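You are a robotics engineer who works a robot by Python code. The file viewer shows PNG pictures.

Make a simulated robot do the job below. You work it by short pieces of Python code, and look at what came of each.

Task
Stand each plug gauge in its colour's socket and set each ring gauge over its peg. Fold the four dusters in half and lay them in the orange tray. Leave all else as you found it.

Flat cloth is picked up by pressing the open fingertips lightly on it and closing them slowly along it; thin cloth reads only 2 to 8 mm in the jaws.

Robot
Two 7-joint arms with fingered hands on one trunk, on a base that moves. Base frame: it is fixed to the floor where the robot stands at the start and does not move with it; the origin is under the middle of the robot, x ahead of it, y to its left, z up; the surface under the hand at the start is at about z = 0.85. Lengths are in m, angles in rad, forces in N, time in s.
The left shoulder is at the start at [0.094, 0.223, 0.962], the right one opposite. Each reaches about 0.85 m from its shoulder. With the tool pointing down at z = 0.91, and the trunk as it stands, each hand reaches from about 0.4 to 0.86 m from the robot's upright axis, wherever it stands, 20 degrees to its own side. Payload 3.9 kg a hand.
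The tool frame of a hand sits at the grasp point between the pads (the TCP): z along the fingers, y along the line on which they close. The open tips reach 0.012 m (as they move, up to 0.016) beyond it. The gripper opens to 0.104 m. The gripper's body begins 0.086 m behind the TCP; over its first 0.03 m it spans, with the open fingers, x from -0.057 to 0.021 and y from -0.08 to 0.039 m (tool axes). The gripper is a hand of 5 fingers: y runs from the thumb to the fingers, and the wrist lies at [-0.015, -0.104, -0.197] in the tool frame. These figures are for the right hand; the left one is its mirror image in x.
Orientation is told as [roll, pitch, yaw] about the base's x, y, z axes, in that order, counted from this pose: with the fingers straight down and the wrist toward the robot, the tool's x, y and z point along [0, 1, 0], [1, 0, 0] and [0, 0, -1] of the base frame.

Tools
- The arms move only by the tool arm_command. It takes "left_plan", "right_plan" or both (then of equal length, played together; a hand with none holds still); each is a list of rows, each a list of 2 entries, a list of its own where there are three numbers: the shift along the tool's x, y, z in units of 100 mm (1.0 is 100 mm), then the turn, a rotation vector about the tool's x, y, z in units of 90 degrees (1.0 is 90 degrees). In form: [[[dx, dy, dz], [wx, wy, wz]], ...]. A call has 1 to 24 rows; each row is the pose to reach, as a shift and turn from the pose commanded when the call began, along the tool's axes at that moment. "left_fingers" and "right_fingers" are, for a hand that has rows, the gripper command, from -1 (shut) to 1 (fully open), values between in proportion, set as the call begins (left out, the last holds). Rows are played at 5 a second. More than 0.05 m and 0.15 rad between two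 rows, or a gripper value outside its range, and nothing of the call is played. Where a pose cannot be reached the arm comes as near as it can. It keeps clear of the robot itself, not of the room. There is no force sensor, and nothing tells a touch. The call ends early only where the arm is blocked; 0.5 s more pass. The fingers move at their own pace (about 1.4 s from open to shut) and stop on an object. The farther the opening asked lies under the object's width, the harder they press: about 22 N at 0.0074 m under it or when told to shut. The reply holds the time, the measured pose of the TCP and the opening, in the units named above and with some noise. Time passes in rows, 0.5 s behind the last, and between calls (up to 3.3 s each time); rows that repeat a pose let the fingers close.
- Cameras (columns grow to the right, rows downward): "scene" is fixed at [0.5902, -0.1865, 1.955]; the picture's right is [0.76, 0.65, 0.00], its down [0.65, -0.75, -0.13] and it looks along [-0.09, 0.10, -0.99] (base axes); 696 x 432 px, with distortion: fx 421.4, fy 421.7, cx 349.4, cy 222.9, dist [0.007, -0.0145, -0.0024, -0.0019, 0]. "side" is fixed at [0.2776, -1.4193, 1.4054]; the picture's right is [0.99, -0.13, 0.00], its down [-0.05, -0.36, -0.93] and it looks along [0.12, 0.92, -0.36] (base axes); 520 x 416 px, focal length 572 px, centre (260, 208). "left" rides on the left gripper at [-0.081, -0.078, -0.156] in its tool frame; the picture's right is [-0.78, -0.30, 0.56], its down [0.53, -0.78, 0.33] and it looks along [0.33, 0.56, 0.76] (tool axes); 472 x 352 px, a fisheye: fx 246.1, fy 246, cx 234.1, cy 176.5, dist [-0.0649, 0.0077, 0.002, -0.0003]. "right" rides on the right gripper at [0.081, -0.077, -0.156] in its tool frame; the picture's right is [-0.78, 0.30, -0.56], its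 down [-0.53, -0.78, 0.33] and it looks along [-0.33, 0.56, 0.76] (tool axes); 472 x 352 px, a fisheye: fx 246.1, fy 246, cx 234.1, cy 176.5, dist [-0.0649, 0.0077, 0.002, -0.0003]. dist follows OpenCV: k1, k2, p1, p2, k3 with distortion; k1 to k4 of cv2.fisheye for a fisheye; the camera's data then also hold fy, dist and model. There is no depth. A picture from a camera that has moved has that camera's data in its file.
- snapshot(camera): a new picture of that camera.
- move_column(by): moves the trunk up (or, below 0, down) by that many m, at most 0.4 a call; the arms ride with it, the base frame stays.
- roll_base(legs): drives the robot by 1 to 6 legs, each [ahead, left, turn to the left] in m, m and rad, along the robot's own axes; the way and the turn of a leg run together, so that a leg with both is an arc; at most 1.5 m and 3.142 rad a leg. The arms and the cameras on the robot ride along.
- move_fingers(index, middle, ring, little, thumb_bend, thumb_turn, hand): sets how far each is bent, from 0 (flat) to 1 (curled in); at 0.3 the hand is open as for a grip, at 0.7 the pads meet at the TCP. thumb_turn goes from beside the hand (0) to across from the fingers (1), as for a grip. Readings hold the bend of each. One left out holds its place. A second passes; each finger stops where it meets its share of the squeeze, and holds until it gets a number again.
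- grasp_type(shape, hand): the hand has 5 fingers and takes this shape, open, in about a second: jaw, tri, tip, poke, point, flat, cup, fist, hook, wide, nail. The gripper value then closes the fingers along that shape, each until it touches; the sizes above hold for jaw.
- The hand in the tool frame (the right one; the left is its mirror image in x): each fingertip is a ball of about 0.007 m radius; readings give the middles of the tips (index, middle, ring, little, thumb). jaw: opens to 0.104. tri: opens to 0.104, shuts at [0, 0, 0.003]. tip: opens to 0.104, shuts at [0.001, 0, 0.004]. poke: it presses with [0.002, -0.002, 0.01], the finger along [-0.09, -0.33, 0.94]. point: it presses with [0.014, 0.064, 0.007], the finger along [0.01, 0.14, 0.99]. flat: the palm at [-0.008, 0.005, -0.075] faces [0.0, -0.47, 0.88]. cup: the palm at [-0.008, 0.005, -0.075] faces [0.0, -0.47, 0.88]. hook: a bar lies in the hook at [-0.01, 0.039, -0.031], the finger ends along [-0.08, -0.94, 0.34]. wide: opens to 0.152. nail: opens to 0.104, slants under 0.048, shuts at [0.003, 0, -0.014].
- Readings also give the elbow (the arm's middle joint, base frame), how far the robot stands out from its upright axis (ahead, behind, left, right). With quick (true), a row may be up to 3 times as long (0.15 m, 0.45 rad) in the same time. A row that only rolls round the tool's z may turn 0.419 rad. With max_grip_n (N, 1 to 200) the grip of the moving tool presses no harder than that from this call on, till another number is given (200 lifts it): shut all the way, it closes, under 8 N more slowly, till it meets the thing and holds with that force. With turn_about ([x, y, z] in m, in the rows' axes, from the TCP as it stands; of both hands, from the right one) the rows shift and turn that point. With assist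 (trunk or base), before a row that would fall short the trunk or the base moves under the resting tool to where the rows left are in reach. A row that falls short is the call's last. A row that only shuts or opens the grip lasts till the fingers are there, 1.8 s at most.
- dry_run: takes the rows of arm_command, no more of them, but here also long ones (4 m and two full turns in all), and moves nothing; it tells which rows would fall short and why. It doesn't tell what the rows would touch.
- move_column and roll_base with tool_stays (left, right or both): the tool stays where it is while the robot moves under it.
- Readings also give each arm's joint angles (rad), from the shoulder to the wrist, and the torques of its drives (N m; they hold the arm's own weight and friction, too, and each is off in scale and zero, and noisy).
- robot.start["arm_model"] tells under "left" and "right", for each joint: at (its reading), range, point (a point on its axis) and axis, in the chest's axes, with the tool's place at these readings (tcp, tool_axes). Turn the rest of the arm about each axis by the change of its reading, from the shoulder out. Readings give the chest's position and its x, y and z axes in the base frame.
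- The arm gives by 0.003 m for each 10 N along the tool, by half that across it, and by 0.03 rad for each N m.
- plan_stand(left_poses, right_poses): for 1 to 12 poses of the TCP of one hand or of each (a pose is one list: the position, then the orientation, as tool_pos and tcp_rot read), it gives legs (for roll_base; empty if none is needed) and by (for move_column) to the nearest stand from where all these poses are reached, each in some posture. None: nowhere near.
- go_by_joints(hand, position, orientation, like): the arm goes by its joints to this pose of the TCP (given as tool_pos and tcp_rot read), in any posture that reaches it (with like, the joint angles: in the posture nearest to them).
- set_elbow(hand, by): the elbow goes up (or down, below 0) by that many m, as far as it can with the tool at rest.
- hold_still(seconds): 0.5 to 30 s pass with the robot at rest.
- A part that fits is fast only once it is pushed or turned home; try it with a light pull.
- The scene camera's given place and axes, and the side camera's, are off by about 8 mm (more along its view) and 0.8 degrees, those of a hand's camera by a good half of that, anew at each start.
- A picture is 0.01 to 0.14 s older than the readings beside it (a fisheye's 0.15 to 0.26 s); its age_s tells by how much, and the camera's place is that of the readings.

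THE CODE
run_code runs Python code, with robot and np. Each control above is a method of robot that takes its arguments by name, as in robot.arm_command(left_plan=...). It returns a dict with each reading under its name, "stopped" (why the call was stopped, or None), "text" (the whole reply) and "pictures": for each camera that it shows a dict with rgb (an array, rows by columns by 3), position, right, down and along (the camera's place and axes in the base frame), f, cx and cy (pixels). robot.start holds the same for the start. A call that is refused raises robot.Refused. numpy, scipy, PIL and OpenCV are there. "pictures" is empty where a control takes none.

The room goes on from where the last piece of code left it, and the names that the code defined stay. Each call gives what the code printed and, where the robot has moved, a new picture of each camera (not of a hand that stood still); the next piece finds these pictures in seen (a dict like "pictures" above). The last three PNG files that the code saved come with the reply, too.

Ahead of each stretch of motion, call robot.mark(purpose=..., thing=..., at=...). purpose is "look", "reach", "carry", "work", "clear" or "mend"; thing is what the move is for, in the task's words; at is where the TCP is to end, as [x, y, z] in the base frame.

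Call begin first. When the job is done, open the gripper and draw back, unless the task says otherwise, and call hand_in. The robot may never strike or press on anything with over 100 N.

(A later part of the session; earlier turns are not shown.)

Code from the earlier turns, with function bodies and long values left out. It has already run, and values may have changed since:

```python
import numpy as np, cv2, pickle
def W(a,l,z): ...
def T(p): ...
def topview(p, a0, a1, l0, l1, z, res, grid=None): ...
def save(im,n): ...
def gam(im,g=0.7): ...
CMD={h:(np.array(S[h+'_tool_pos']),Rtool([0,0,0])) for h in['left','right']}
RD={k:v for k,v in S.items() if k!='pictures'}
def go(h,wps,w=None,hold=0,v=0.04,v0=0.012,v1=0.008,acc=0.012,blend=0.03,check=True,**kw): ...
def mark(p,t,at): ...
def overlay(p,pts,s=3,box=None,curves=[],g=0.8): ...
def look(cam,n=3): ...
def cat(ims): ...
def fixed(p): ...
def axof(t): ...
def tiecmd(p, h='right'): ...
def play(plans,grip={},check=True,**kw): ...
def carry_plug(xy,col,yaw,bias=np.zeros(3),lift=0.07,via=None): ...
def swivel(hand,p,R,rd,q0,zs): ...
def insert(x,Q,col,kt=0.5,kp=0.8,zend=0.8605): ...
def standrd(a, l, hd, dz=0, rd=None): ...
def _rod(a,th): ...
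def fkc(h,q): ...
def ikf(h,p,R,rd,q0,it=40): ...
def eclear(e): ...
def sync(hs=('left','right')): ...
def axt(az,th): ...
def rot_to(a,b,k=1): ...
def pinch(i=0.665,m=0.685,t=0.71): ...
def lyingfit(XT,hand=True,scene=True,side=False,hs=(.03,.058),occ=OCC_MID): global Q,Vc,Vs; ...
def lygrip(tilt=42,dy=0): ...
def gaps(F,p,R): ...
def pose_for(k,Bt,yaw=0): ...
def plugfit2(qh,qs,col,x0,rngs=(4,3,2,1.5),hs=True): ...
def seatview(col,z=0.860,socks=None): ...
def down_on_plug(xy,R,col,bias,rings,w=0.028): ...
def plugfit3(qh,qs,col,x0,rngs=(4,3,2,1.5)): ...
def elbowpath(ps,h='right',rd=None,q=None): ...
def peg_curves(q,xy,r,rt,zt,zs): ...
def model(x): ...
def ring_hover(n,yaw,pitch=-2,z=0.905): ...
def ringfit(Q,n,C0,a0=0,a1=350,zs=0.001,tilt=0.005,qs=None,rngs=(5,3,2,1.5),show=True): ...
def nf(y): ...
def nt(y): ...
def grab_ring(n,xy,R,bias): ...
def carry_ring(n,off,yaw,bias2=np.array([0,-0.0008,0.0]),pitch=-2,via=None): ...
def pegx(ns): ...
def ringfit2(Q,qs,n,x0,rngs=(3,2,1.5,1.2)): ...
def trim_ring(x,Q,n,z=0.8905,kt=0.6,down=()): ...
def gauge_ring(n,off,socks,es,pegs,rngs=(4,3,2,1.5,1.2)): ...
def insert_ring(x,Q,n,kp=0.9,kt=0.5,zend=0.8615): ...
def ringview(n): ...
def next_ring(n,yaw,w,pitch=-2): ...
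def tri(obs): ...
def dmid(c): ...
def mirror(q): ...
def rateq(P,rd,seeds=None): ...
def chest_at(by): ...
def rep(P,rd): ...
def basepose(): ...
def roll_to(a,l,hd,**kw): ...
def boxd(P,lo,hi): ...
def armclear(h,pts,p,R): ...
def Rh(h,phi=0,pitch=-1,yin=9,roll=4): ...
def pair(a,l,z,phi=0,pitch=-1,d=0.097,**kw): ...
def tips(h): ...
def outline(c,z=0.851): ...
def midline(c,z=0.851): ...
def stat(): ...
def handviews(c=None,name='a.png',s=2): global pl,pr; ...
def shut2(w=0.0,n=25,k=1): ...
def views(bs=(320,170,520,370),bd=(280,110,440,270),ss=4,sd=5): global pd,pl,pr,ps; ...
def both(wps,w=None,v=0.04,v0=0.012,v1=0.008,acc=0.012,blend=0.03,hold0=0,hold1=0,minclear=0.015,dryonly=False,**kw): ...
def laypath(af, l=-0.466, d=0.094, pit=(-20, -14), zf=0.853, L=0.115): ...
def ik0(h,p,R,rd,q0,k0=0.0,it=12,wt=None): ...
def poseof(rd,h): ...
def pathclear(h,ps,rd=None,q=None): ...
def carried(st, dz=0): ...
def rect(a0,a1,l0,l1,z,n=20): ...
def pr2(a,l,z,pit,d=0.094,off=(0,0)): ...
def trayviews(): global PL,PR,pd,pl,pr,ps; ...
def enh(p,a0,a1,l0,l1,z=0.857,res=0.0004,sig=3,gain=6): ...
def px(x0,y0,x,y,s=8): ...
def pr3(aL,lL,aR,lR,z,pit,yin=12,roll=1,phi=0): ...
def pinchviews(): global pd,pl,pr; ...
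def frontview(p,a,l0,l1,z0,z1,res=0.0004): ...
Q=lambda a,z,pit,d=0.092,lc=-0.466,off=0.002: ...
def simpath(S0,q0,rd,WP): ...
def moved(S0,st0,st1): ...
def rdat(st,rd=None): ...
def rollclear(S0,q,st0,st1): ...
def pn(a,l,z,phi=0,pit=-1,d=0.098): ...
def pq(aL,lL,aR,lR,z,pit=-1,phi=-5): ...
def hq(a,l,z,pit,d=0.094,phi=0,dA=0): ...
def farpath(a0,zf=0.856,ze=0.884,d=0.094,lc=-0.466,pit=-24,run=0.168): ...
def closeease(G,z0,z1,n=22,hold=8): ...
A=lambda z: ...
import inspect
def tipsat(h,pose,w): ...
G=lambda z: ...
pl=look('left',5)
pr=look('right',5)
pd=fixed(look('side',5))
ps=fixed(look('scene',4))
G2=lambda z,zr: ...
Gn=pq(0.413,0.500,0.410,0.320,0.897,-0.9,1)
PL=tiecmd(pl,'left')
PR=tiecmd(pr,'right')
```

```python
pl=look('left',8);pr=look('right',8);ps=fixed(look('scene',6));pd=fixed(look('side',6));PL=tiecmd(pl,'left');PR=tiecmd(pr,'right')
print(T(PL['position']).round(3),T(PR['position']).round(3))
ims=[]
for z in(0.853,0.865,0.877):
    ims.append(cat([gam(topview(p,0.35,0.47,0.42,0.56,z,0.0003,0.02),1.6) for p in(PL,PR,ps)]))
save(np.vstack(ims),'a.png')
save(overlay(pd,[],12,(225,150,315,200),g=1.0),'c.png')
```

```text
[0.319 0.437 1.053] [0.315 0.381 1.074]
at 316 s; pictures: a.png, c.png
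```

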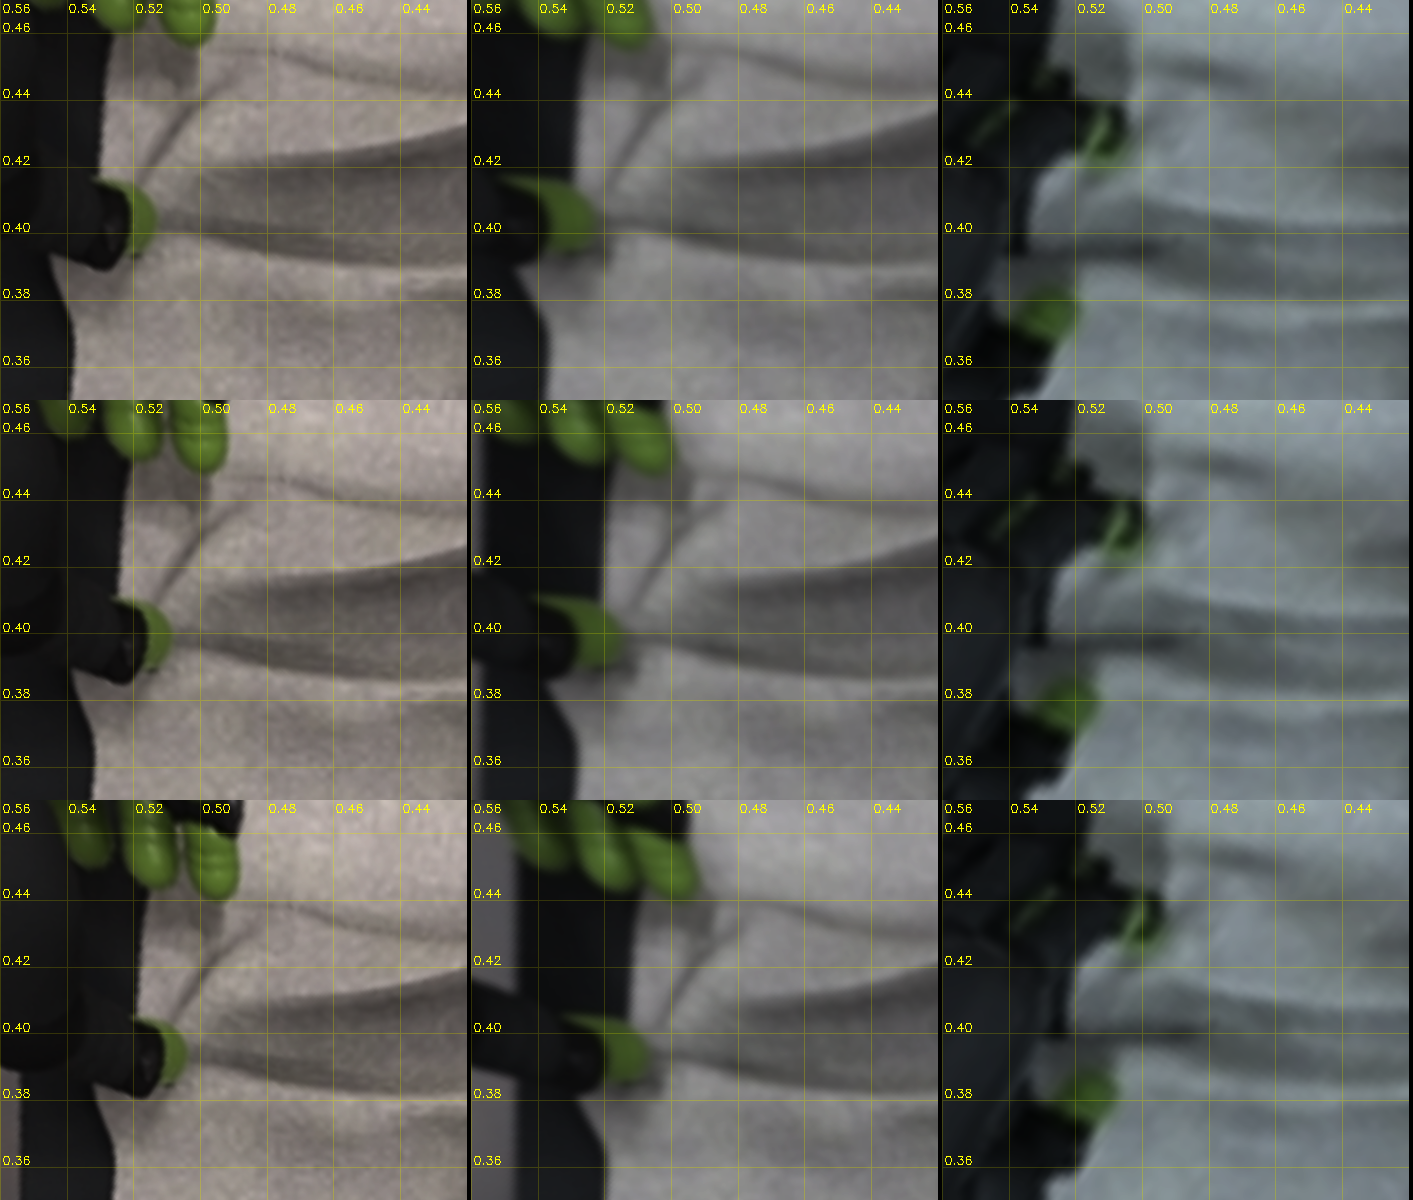

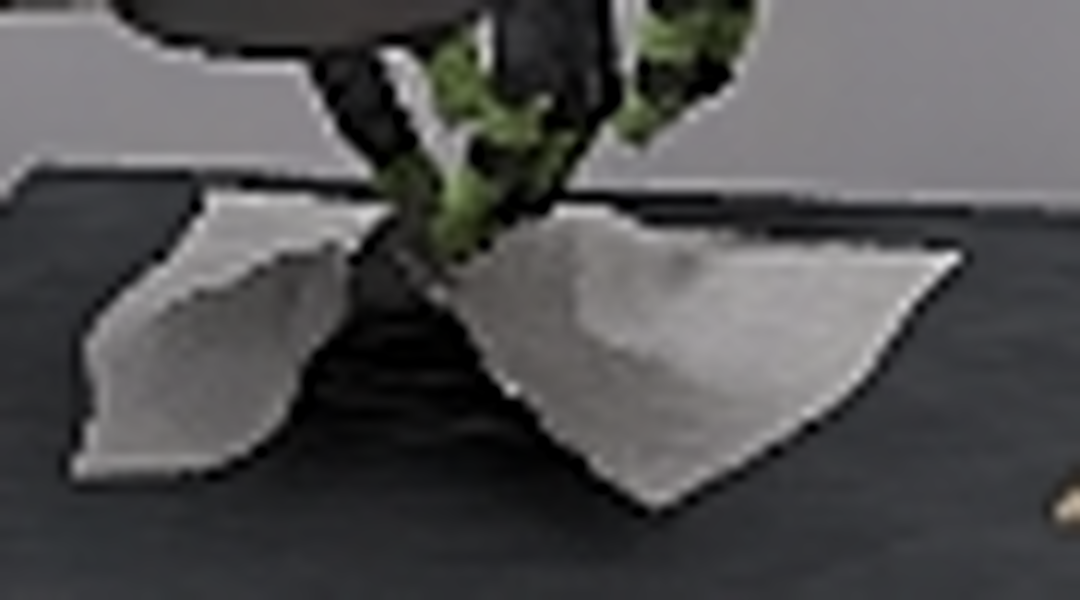

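```python
GL=lambda z:pr3(0.410,0.487,0.41,0.32,z,-0.9,12,2.0,1)['left']
X=tipsat('left',GL(0.875),0.03);print(np.array([T(x) for x in X]).round(4))
save(cat([overlay(PL,list(X),6,(200,170,340,290),g=1.3),overlay(PR,list(X),6,(20,50,160,170),g=1.3)]),'a.png')
both({'left':[GL(0.89),GL(0.860)],'right':[CMD['right'],(CMD['right'][0]+[0,0,1e-4],CMD['right'][1])]},v=0.012,v0=0.008,v1=0.004,dryonly=True)
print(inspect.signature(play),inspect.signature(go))
```

```text
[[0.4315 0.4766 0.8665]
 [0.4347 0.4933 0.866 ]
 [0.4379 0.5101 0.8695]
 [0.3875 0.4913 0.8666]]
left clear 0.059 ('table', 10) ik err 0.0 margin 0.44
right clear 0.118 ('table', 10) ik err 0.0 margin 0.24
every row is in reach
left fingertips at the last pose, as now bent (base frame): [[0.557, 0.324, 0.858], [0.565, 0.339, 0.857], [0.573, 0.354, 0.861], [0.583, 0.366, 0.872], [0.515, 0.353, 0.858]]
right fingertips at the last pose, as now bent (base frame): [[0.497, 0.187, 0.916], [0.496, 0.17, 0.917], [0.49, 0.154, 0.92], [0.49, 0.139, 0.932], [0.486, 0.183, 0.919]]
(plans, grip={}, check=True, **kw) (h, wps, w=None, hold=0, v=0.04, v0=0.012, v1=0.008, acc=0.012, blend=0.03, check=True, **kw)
at 316 s; pictures: scene, side, a.png
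```

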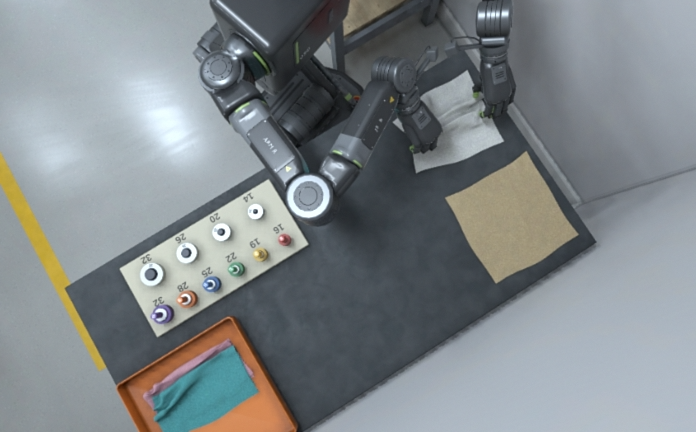

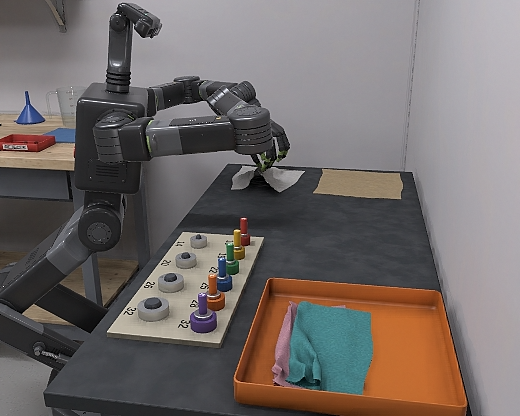

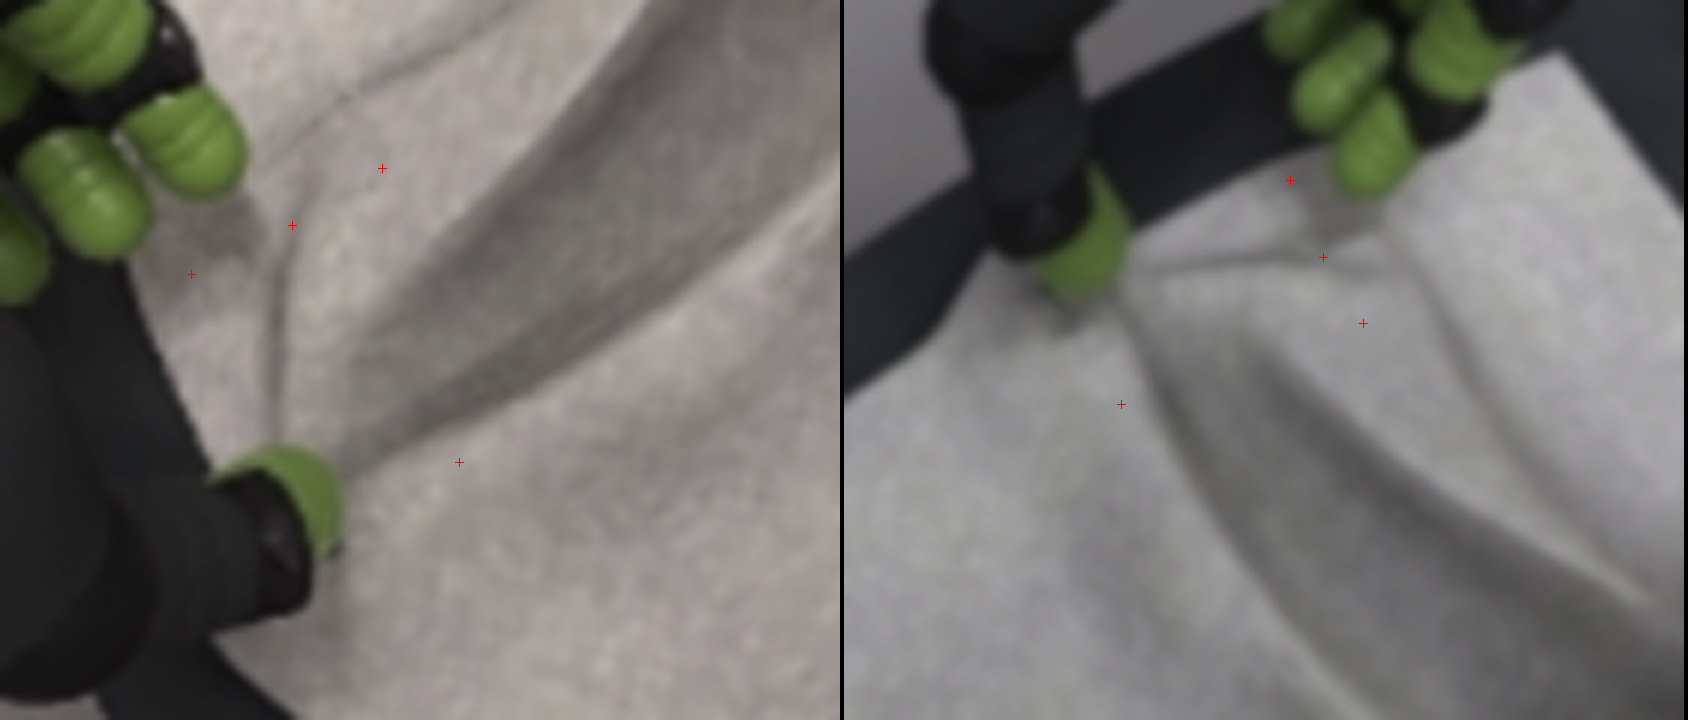

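```python
GL=lambda z:pr3(0.413,0.486,0.41,0.32,z,-0.9,12,2.0,1)['left']
mark('mend','white duster',GL(0.8605)[0])
go('left',[GL(0.889),GL(0.8605)],v=0.012,v0=0.008,v1=0.004,blend=0.01)
stat();pinchviews()
```

```text
left n 5 pos [0.5399 0.3394 0.8622] err mm [-0.1  0.1  1.7] rot err [-0.06 -0.07  0.08] w 0.036 elbow [0.078 0.723 1.058]
left meas [0.4129 0.486  0.8622] cmd [0.413  0.486  0.8605] w 0.036 tau [14.65, 0.62, 5.49, -0.2, -0.06, 0.52, -0.29] 
   tips y [ 0.0249  0.025   0.0259 -0.0245] z [ 0.004   0.004  -0.0005  0.0027] tipz [0.8588 0.8583 0.8623 0.8591] roterr [-0.04 -0.09  0.08]
right meas [0.4109 0.3209 0.9197] cmd [0.41  0.32  0.918] w 0.0047 tau [14.02, 0.34, 6.05, -1.63, -0.82, -0.12, -0.04] 
   tips y [ 0.0099  0.0088  0.0056 -0.0022] z [ 0.0046  0.0037 -0.0004  0.0012] tipz [0.9153 0.916  0.92   0.9185] roterr [0.12 0.11 0.15]
at 317 s; pictures: scene, left, side, a.png, c.png
```

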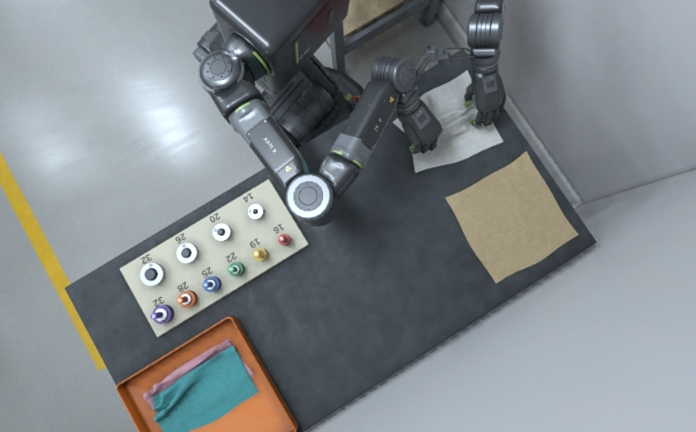

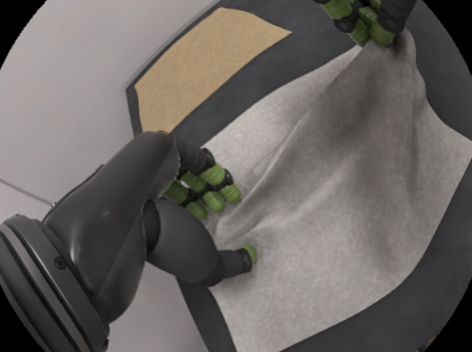

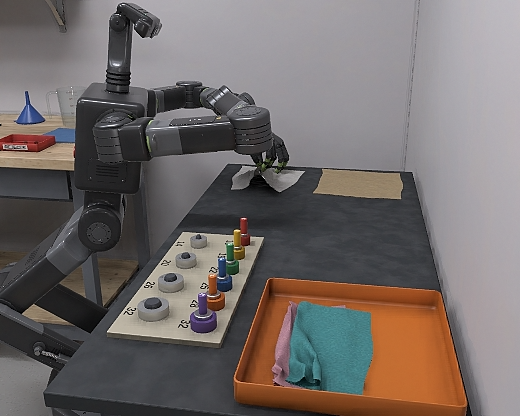

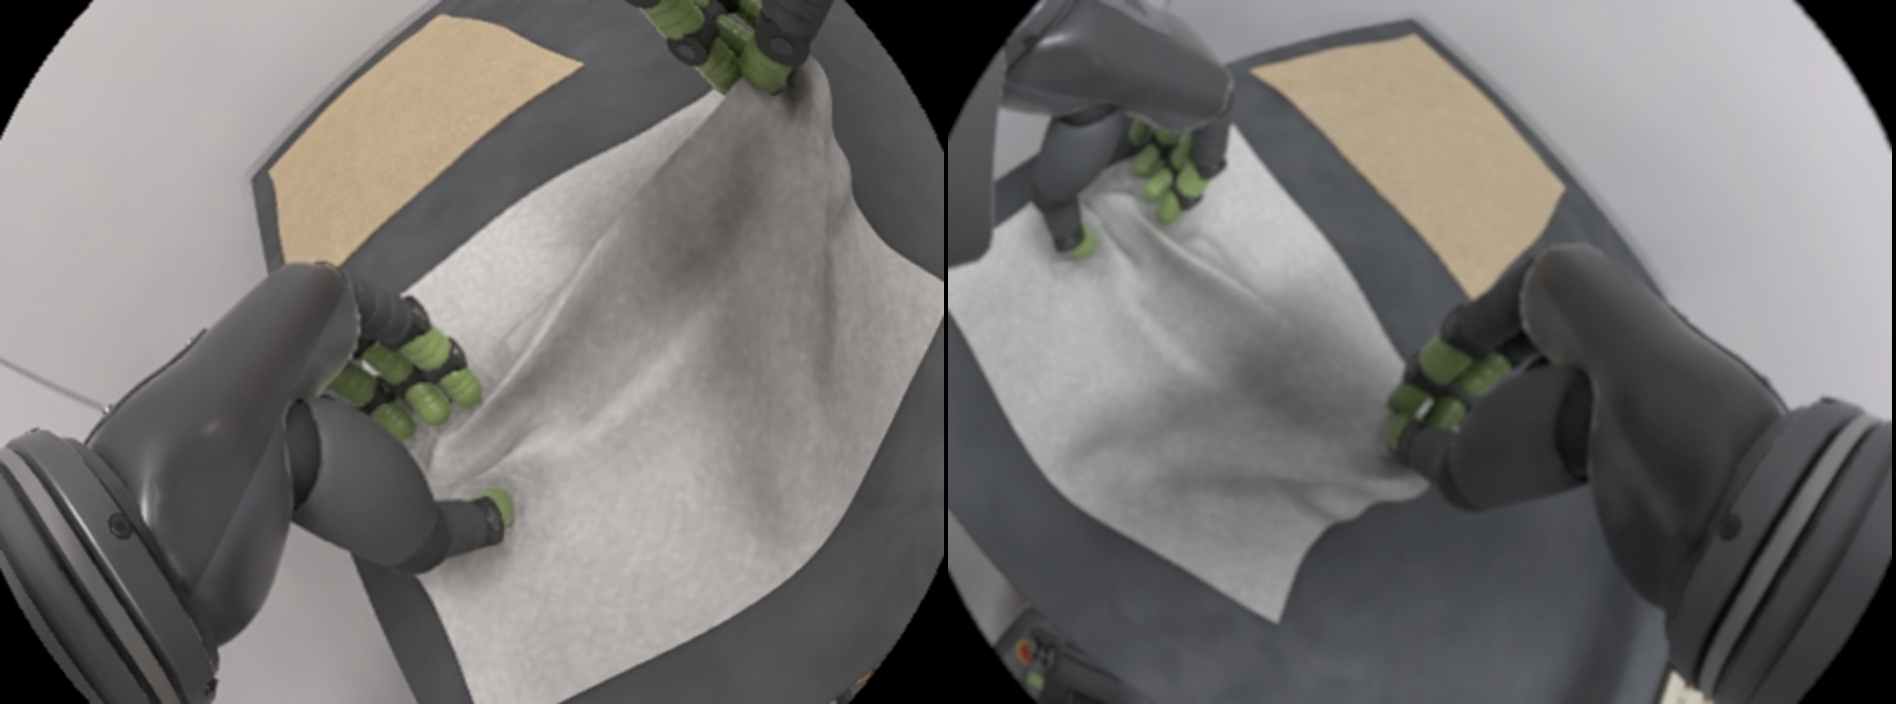

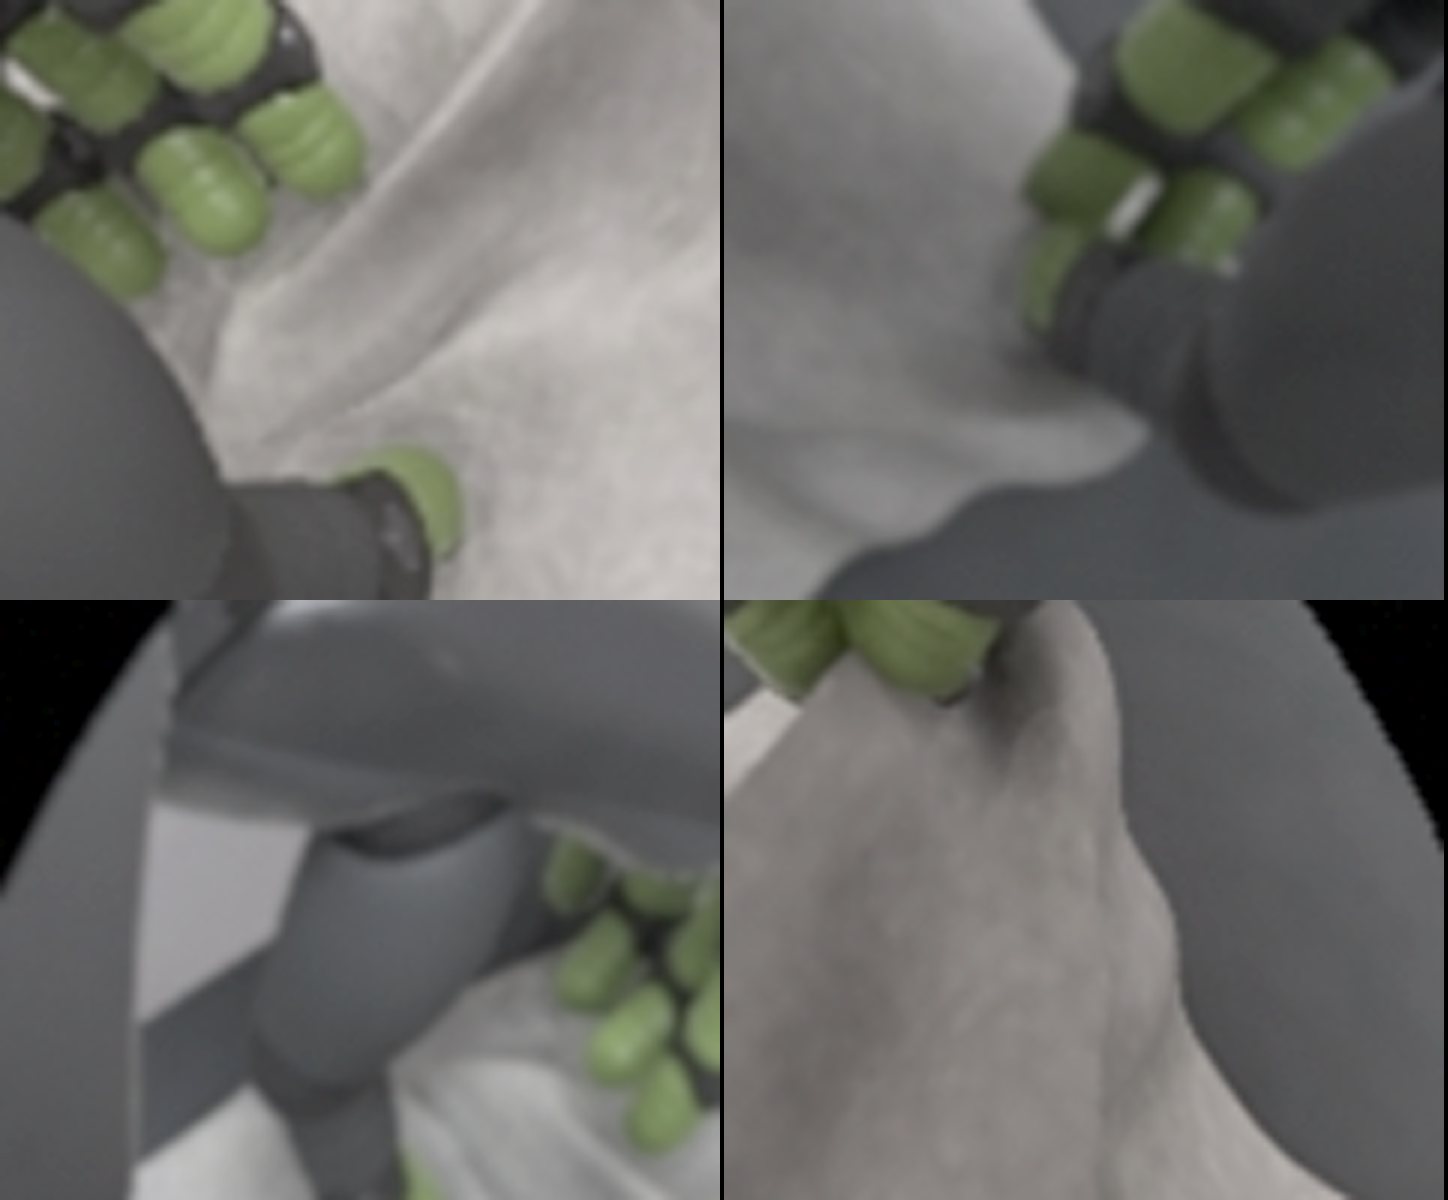

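```python
play({'left':[GL(0.860)]*7},{'left':0.0},max_grip_n=16)
stat();pinchviews()
```

```text
left n 7 pos [0.5423 0.3387 0.8627] err mm [ 2.3 -0.6  2.7] rot err [-0.12 -0.17  0.03] w 0.0105 elbow [0.083 0.72  1.058]
left meas [0.4154 0.4861 0.8627] cmd [0.413 0.486 0.86 ] w 0.0105 tau [13.46, 0.79, 5.03, -0.17, 0.03, 0.22, -0.3] 
   tips y [ 0.0032  0.0106 -0.0002 -0.0216] z [ 0.0042  0.0044 -0.0002  0.0033] tipz [0.8588 0.8582 0.862  0.859 ] roterr [-0.06 -0.2   0.03]
right meas [0.4112 0.321  0.9195] cmd [0.41  0.32  0.918] w 0.0047 tau [14.67, 0.41, 5.98, -1.37, -0.76, -0.17, -0.04] 
   tips y [ 0.0099  0.0088  0.0056 -0.0022] z [ 0.0046  0.0037 -0.0004  0.0012] tipz [0.9151 0.9158 0.9198 0.9183] roterr [0.12 0.11 0.15]
at 320 s; pictures: scene, left, side, a.png, c.png
```

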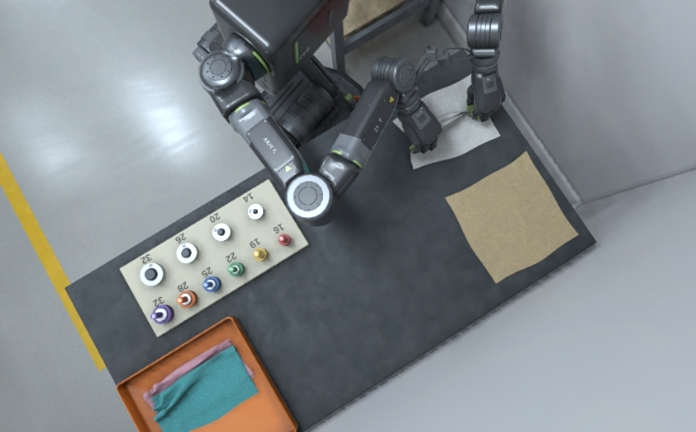

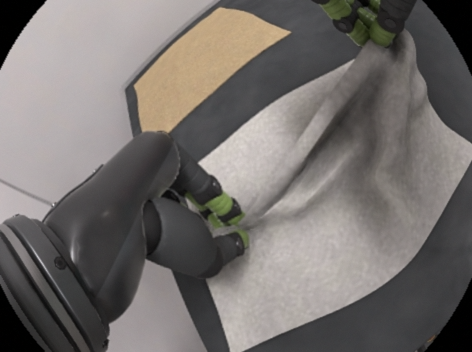

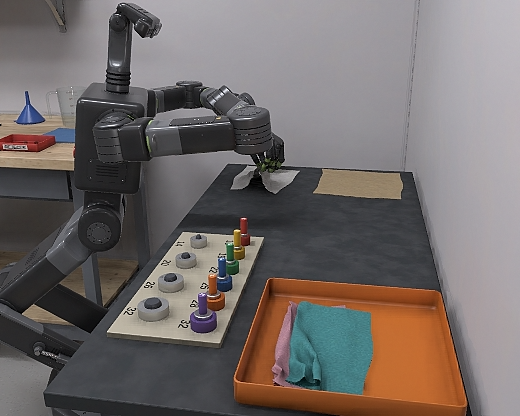

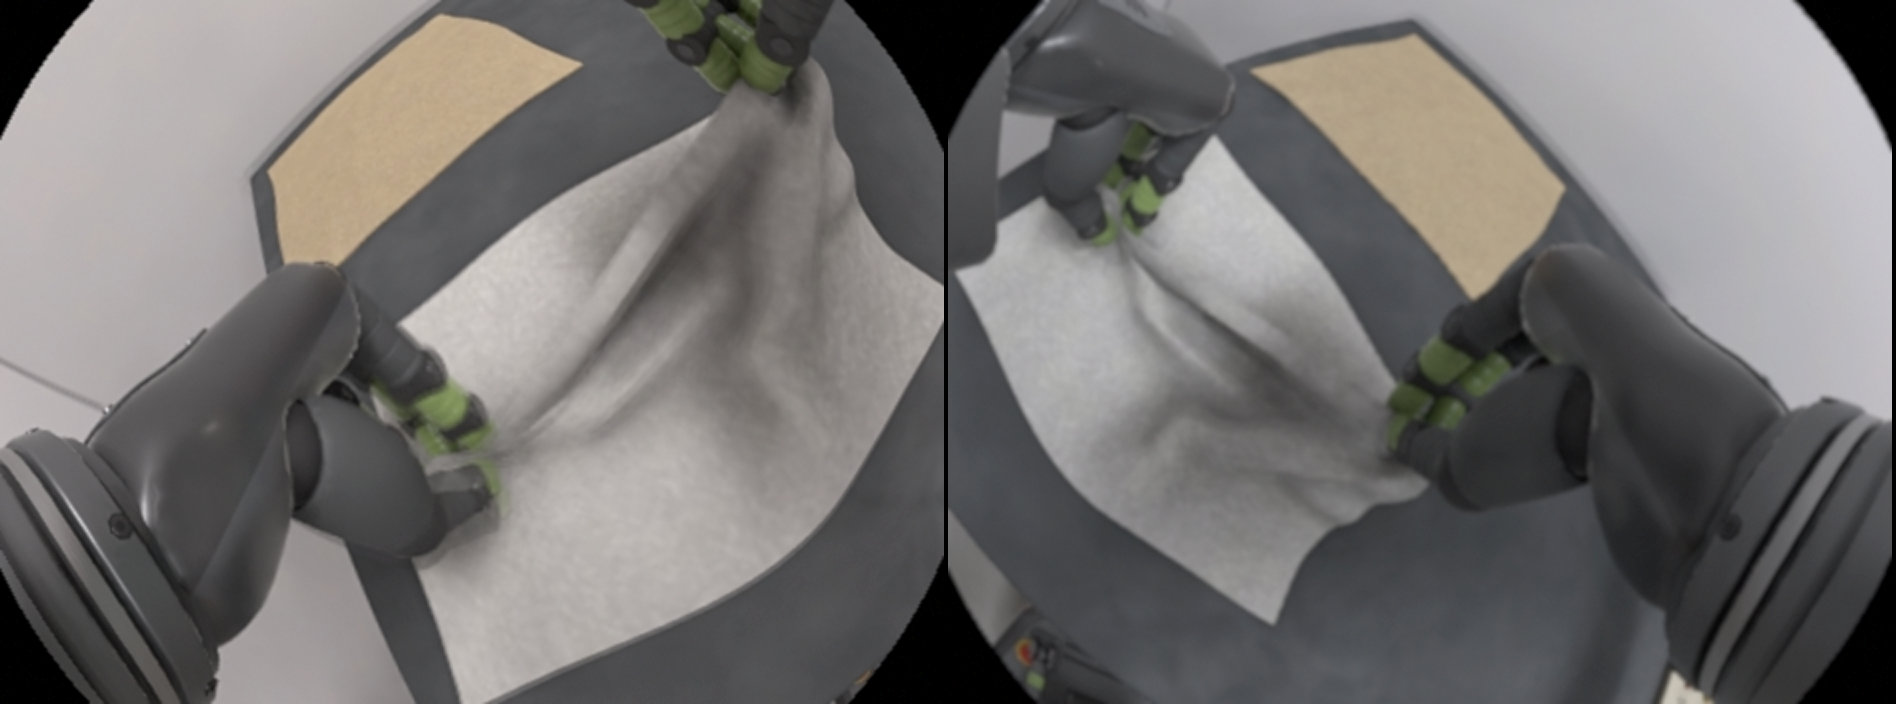

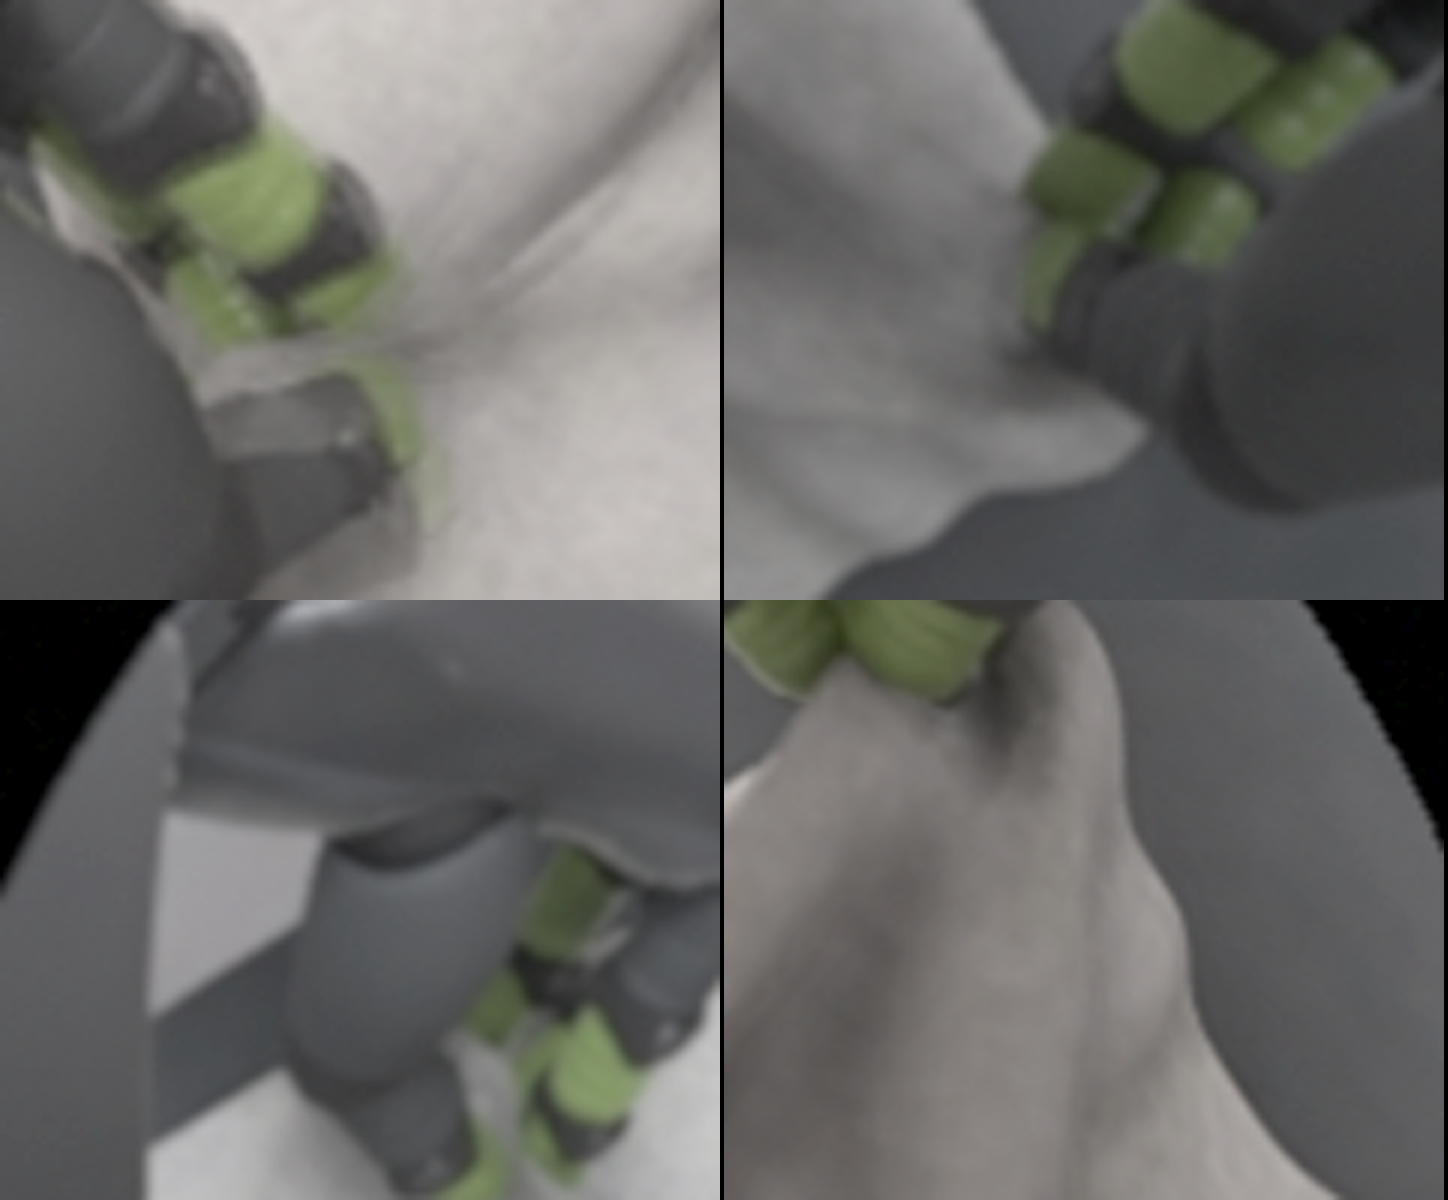

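```python
pinchviews();r=robot.snapshot(camera='left');print({k:r[k] for k in r if k in('left_gripper_width','left_fingertips','clock')})
```

```text
{}
at 320 s; pictures: a.png, c.png
```

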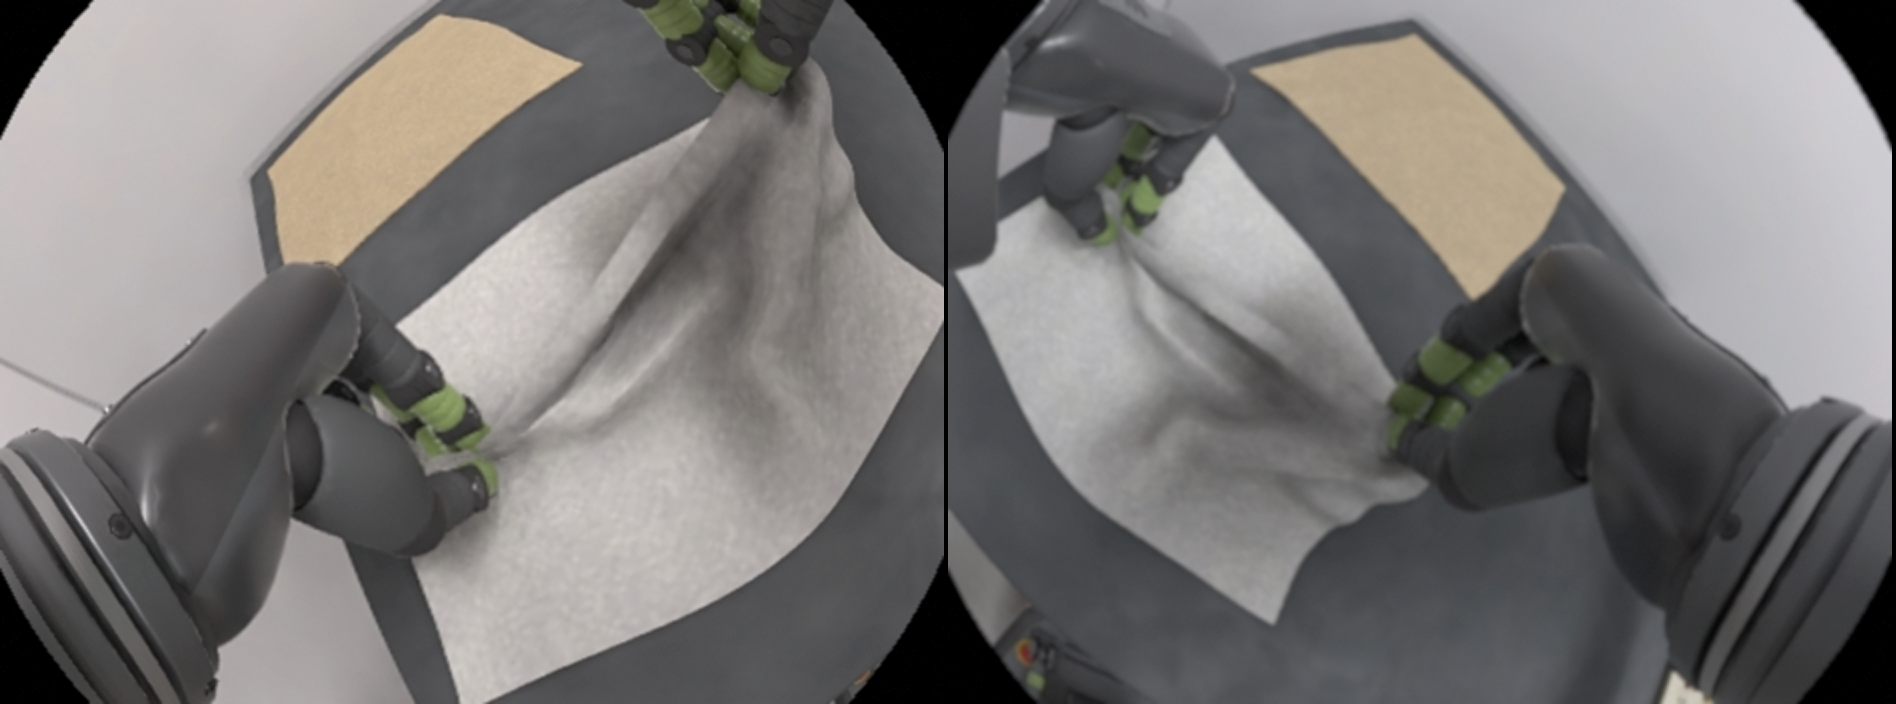

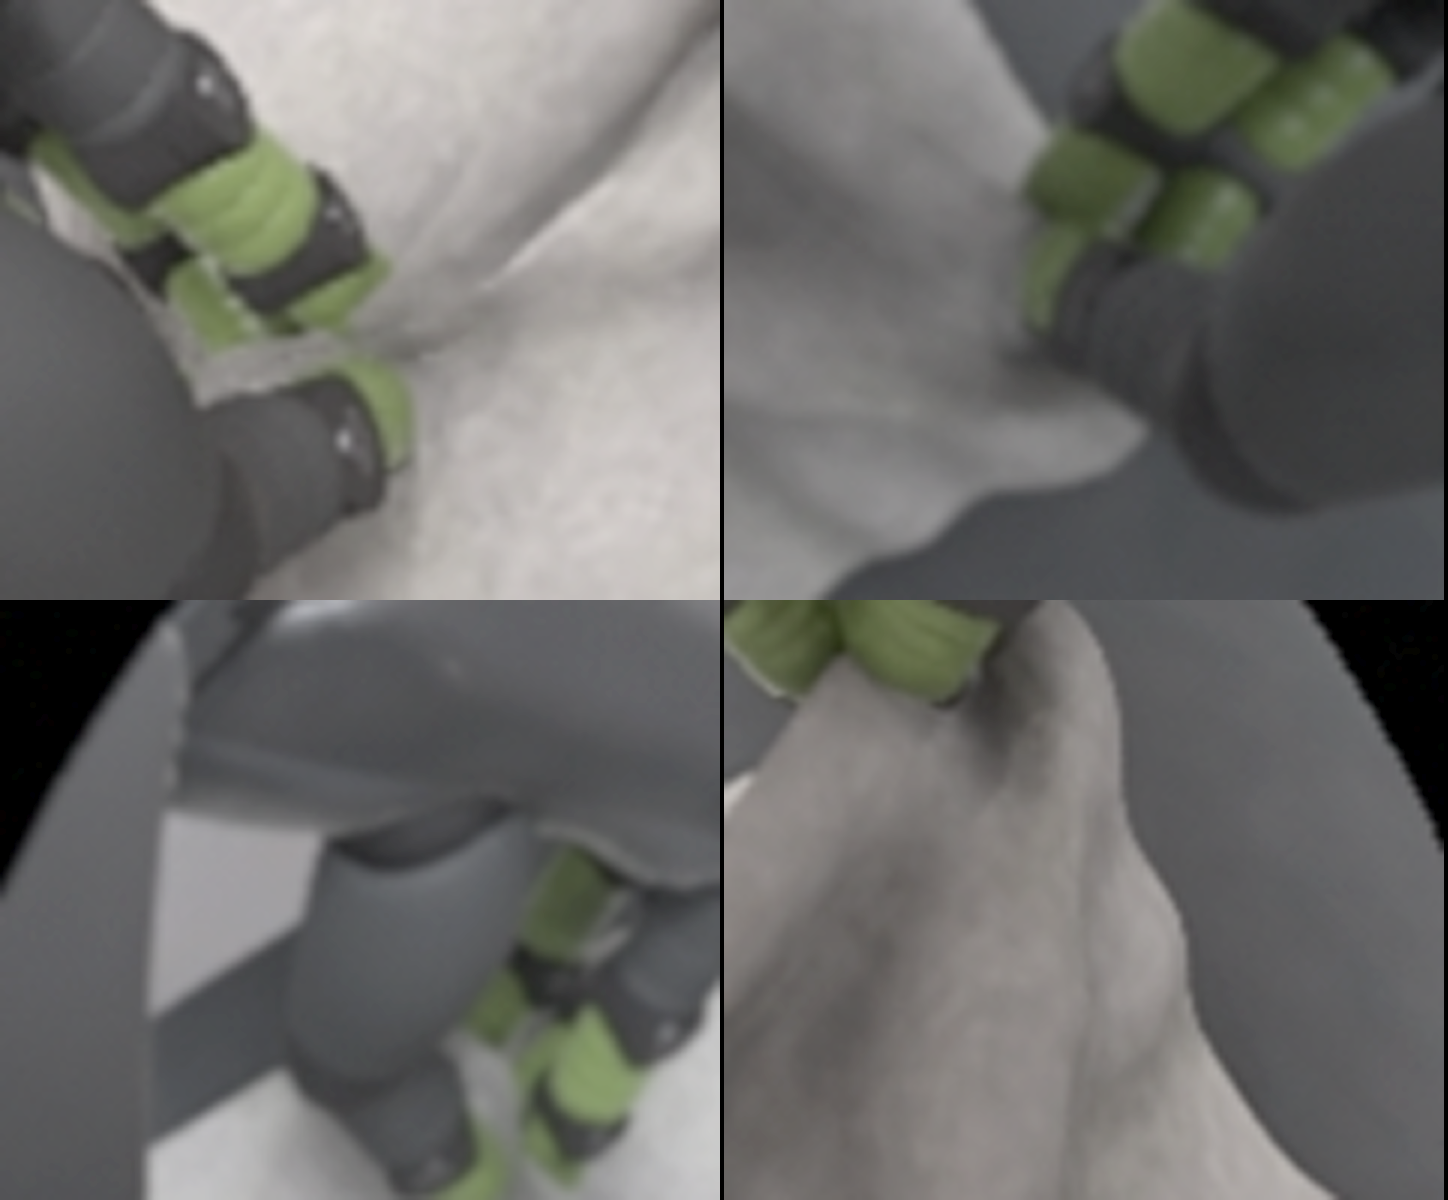

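```python
mark('work','white duster',W(0.44,0.32,1.0))
w1={'left':pr3(0.413,0.490,0.410,0.320,0.915,-1,12,2,1)['left'],'right':pr3(0.413,0.49,0.410,0.320,0.932,-1,12,2,1)['right']}
w2=pr3(0.416,0.491,0.413,0.319,0.965,-2,12,2,1)
w3=pr3(0.445,0.486,0.445,0.314,1.01,-4,12,2,0)
both([w1,w2,w3],v=0.018,v0=0.005,v1=0.008,acc=0.004,blend=0.02)
stat();pinchviews();save(overlay(pd,[],6,(200,90,360,210),g=0.9),'b.png')
```

```text
left clear 0.064 ('table', 10) ik err 0.0 margin 0.45
right clear 0.121 ('table', 10) ik err 0.0 margin 0.21
left n 12 pos [0.5717 0.3294 1.0117] err mm [ 1.2 -0.3  1.7] rot err [-0.01  0.29  0.07] w 0.0 elbow [0.106 0.706 1.117]
right n 12 pos [0.5206 0.1653 1.0125] err mm [ 1.8 -0.4  2.5] rot err [0.24 0.28 0.04] w 0.0045 elbow [ 0.43  -0.014  1.163]
left meas [0.4462 0.4861 1.0117] cmd [0.445 0.486 1.01 ] w 0.0 tau [16.88, -0.51, 6.28, -2.09, -0.37, 0.69, -0.17] 
   tips y [ 0.0011  0.0033 -0.0002 -0.0127] z [ 0.0043  0.003  -0.0002  0.0016] tipz [1.0076 1.0087 1.0112 1.0093] roterr [-0.1   0.27  0.07]
right meas [0.4468 0.3142 1.0125] cmd [0.445 0.314 1.01 ] w 0.0045 tau [15.04, 0.87, 5.91, -1.89, -0.85, -0.18, -0.03] 
   tips y [ 0.0099  0.0088  0.0056 -0.0029] z [ 0.0046  0.0037 -0.0004  0.0006] tipz [1.0087 1.0091 1.0126 1.0117] roterr [0.14 0.34 0.04]
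at 324 s; pictures: scene, right, left, side, a.png, c.png, b.png
```

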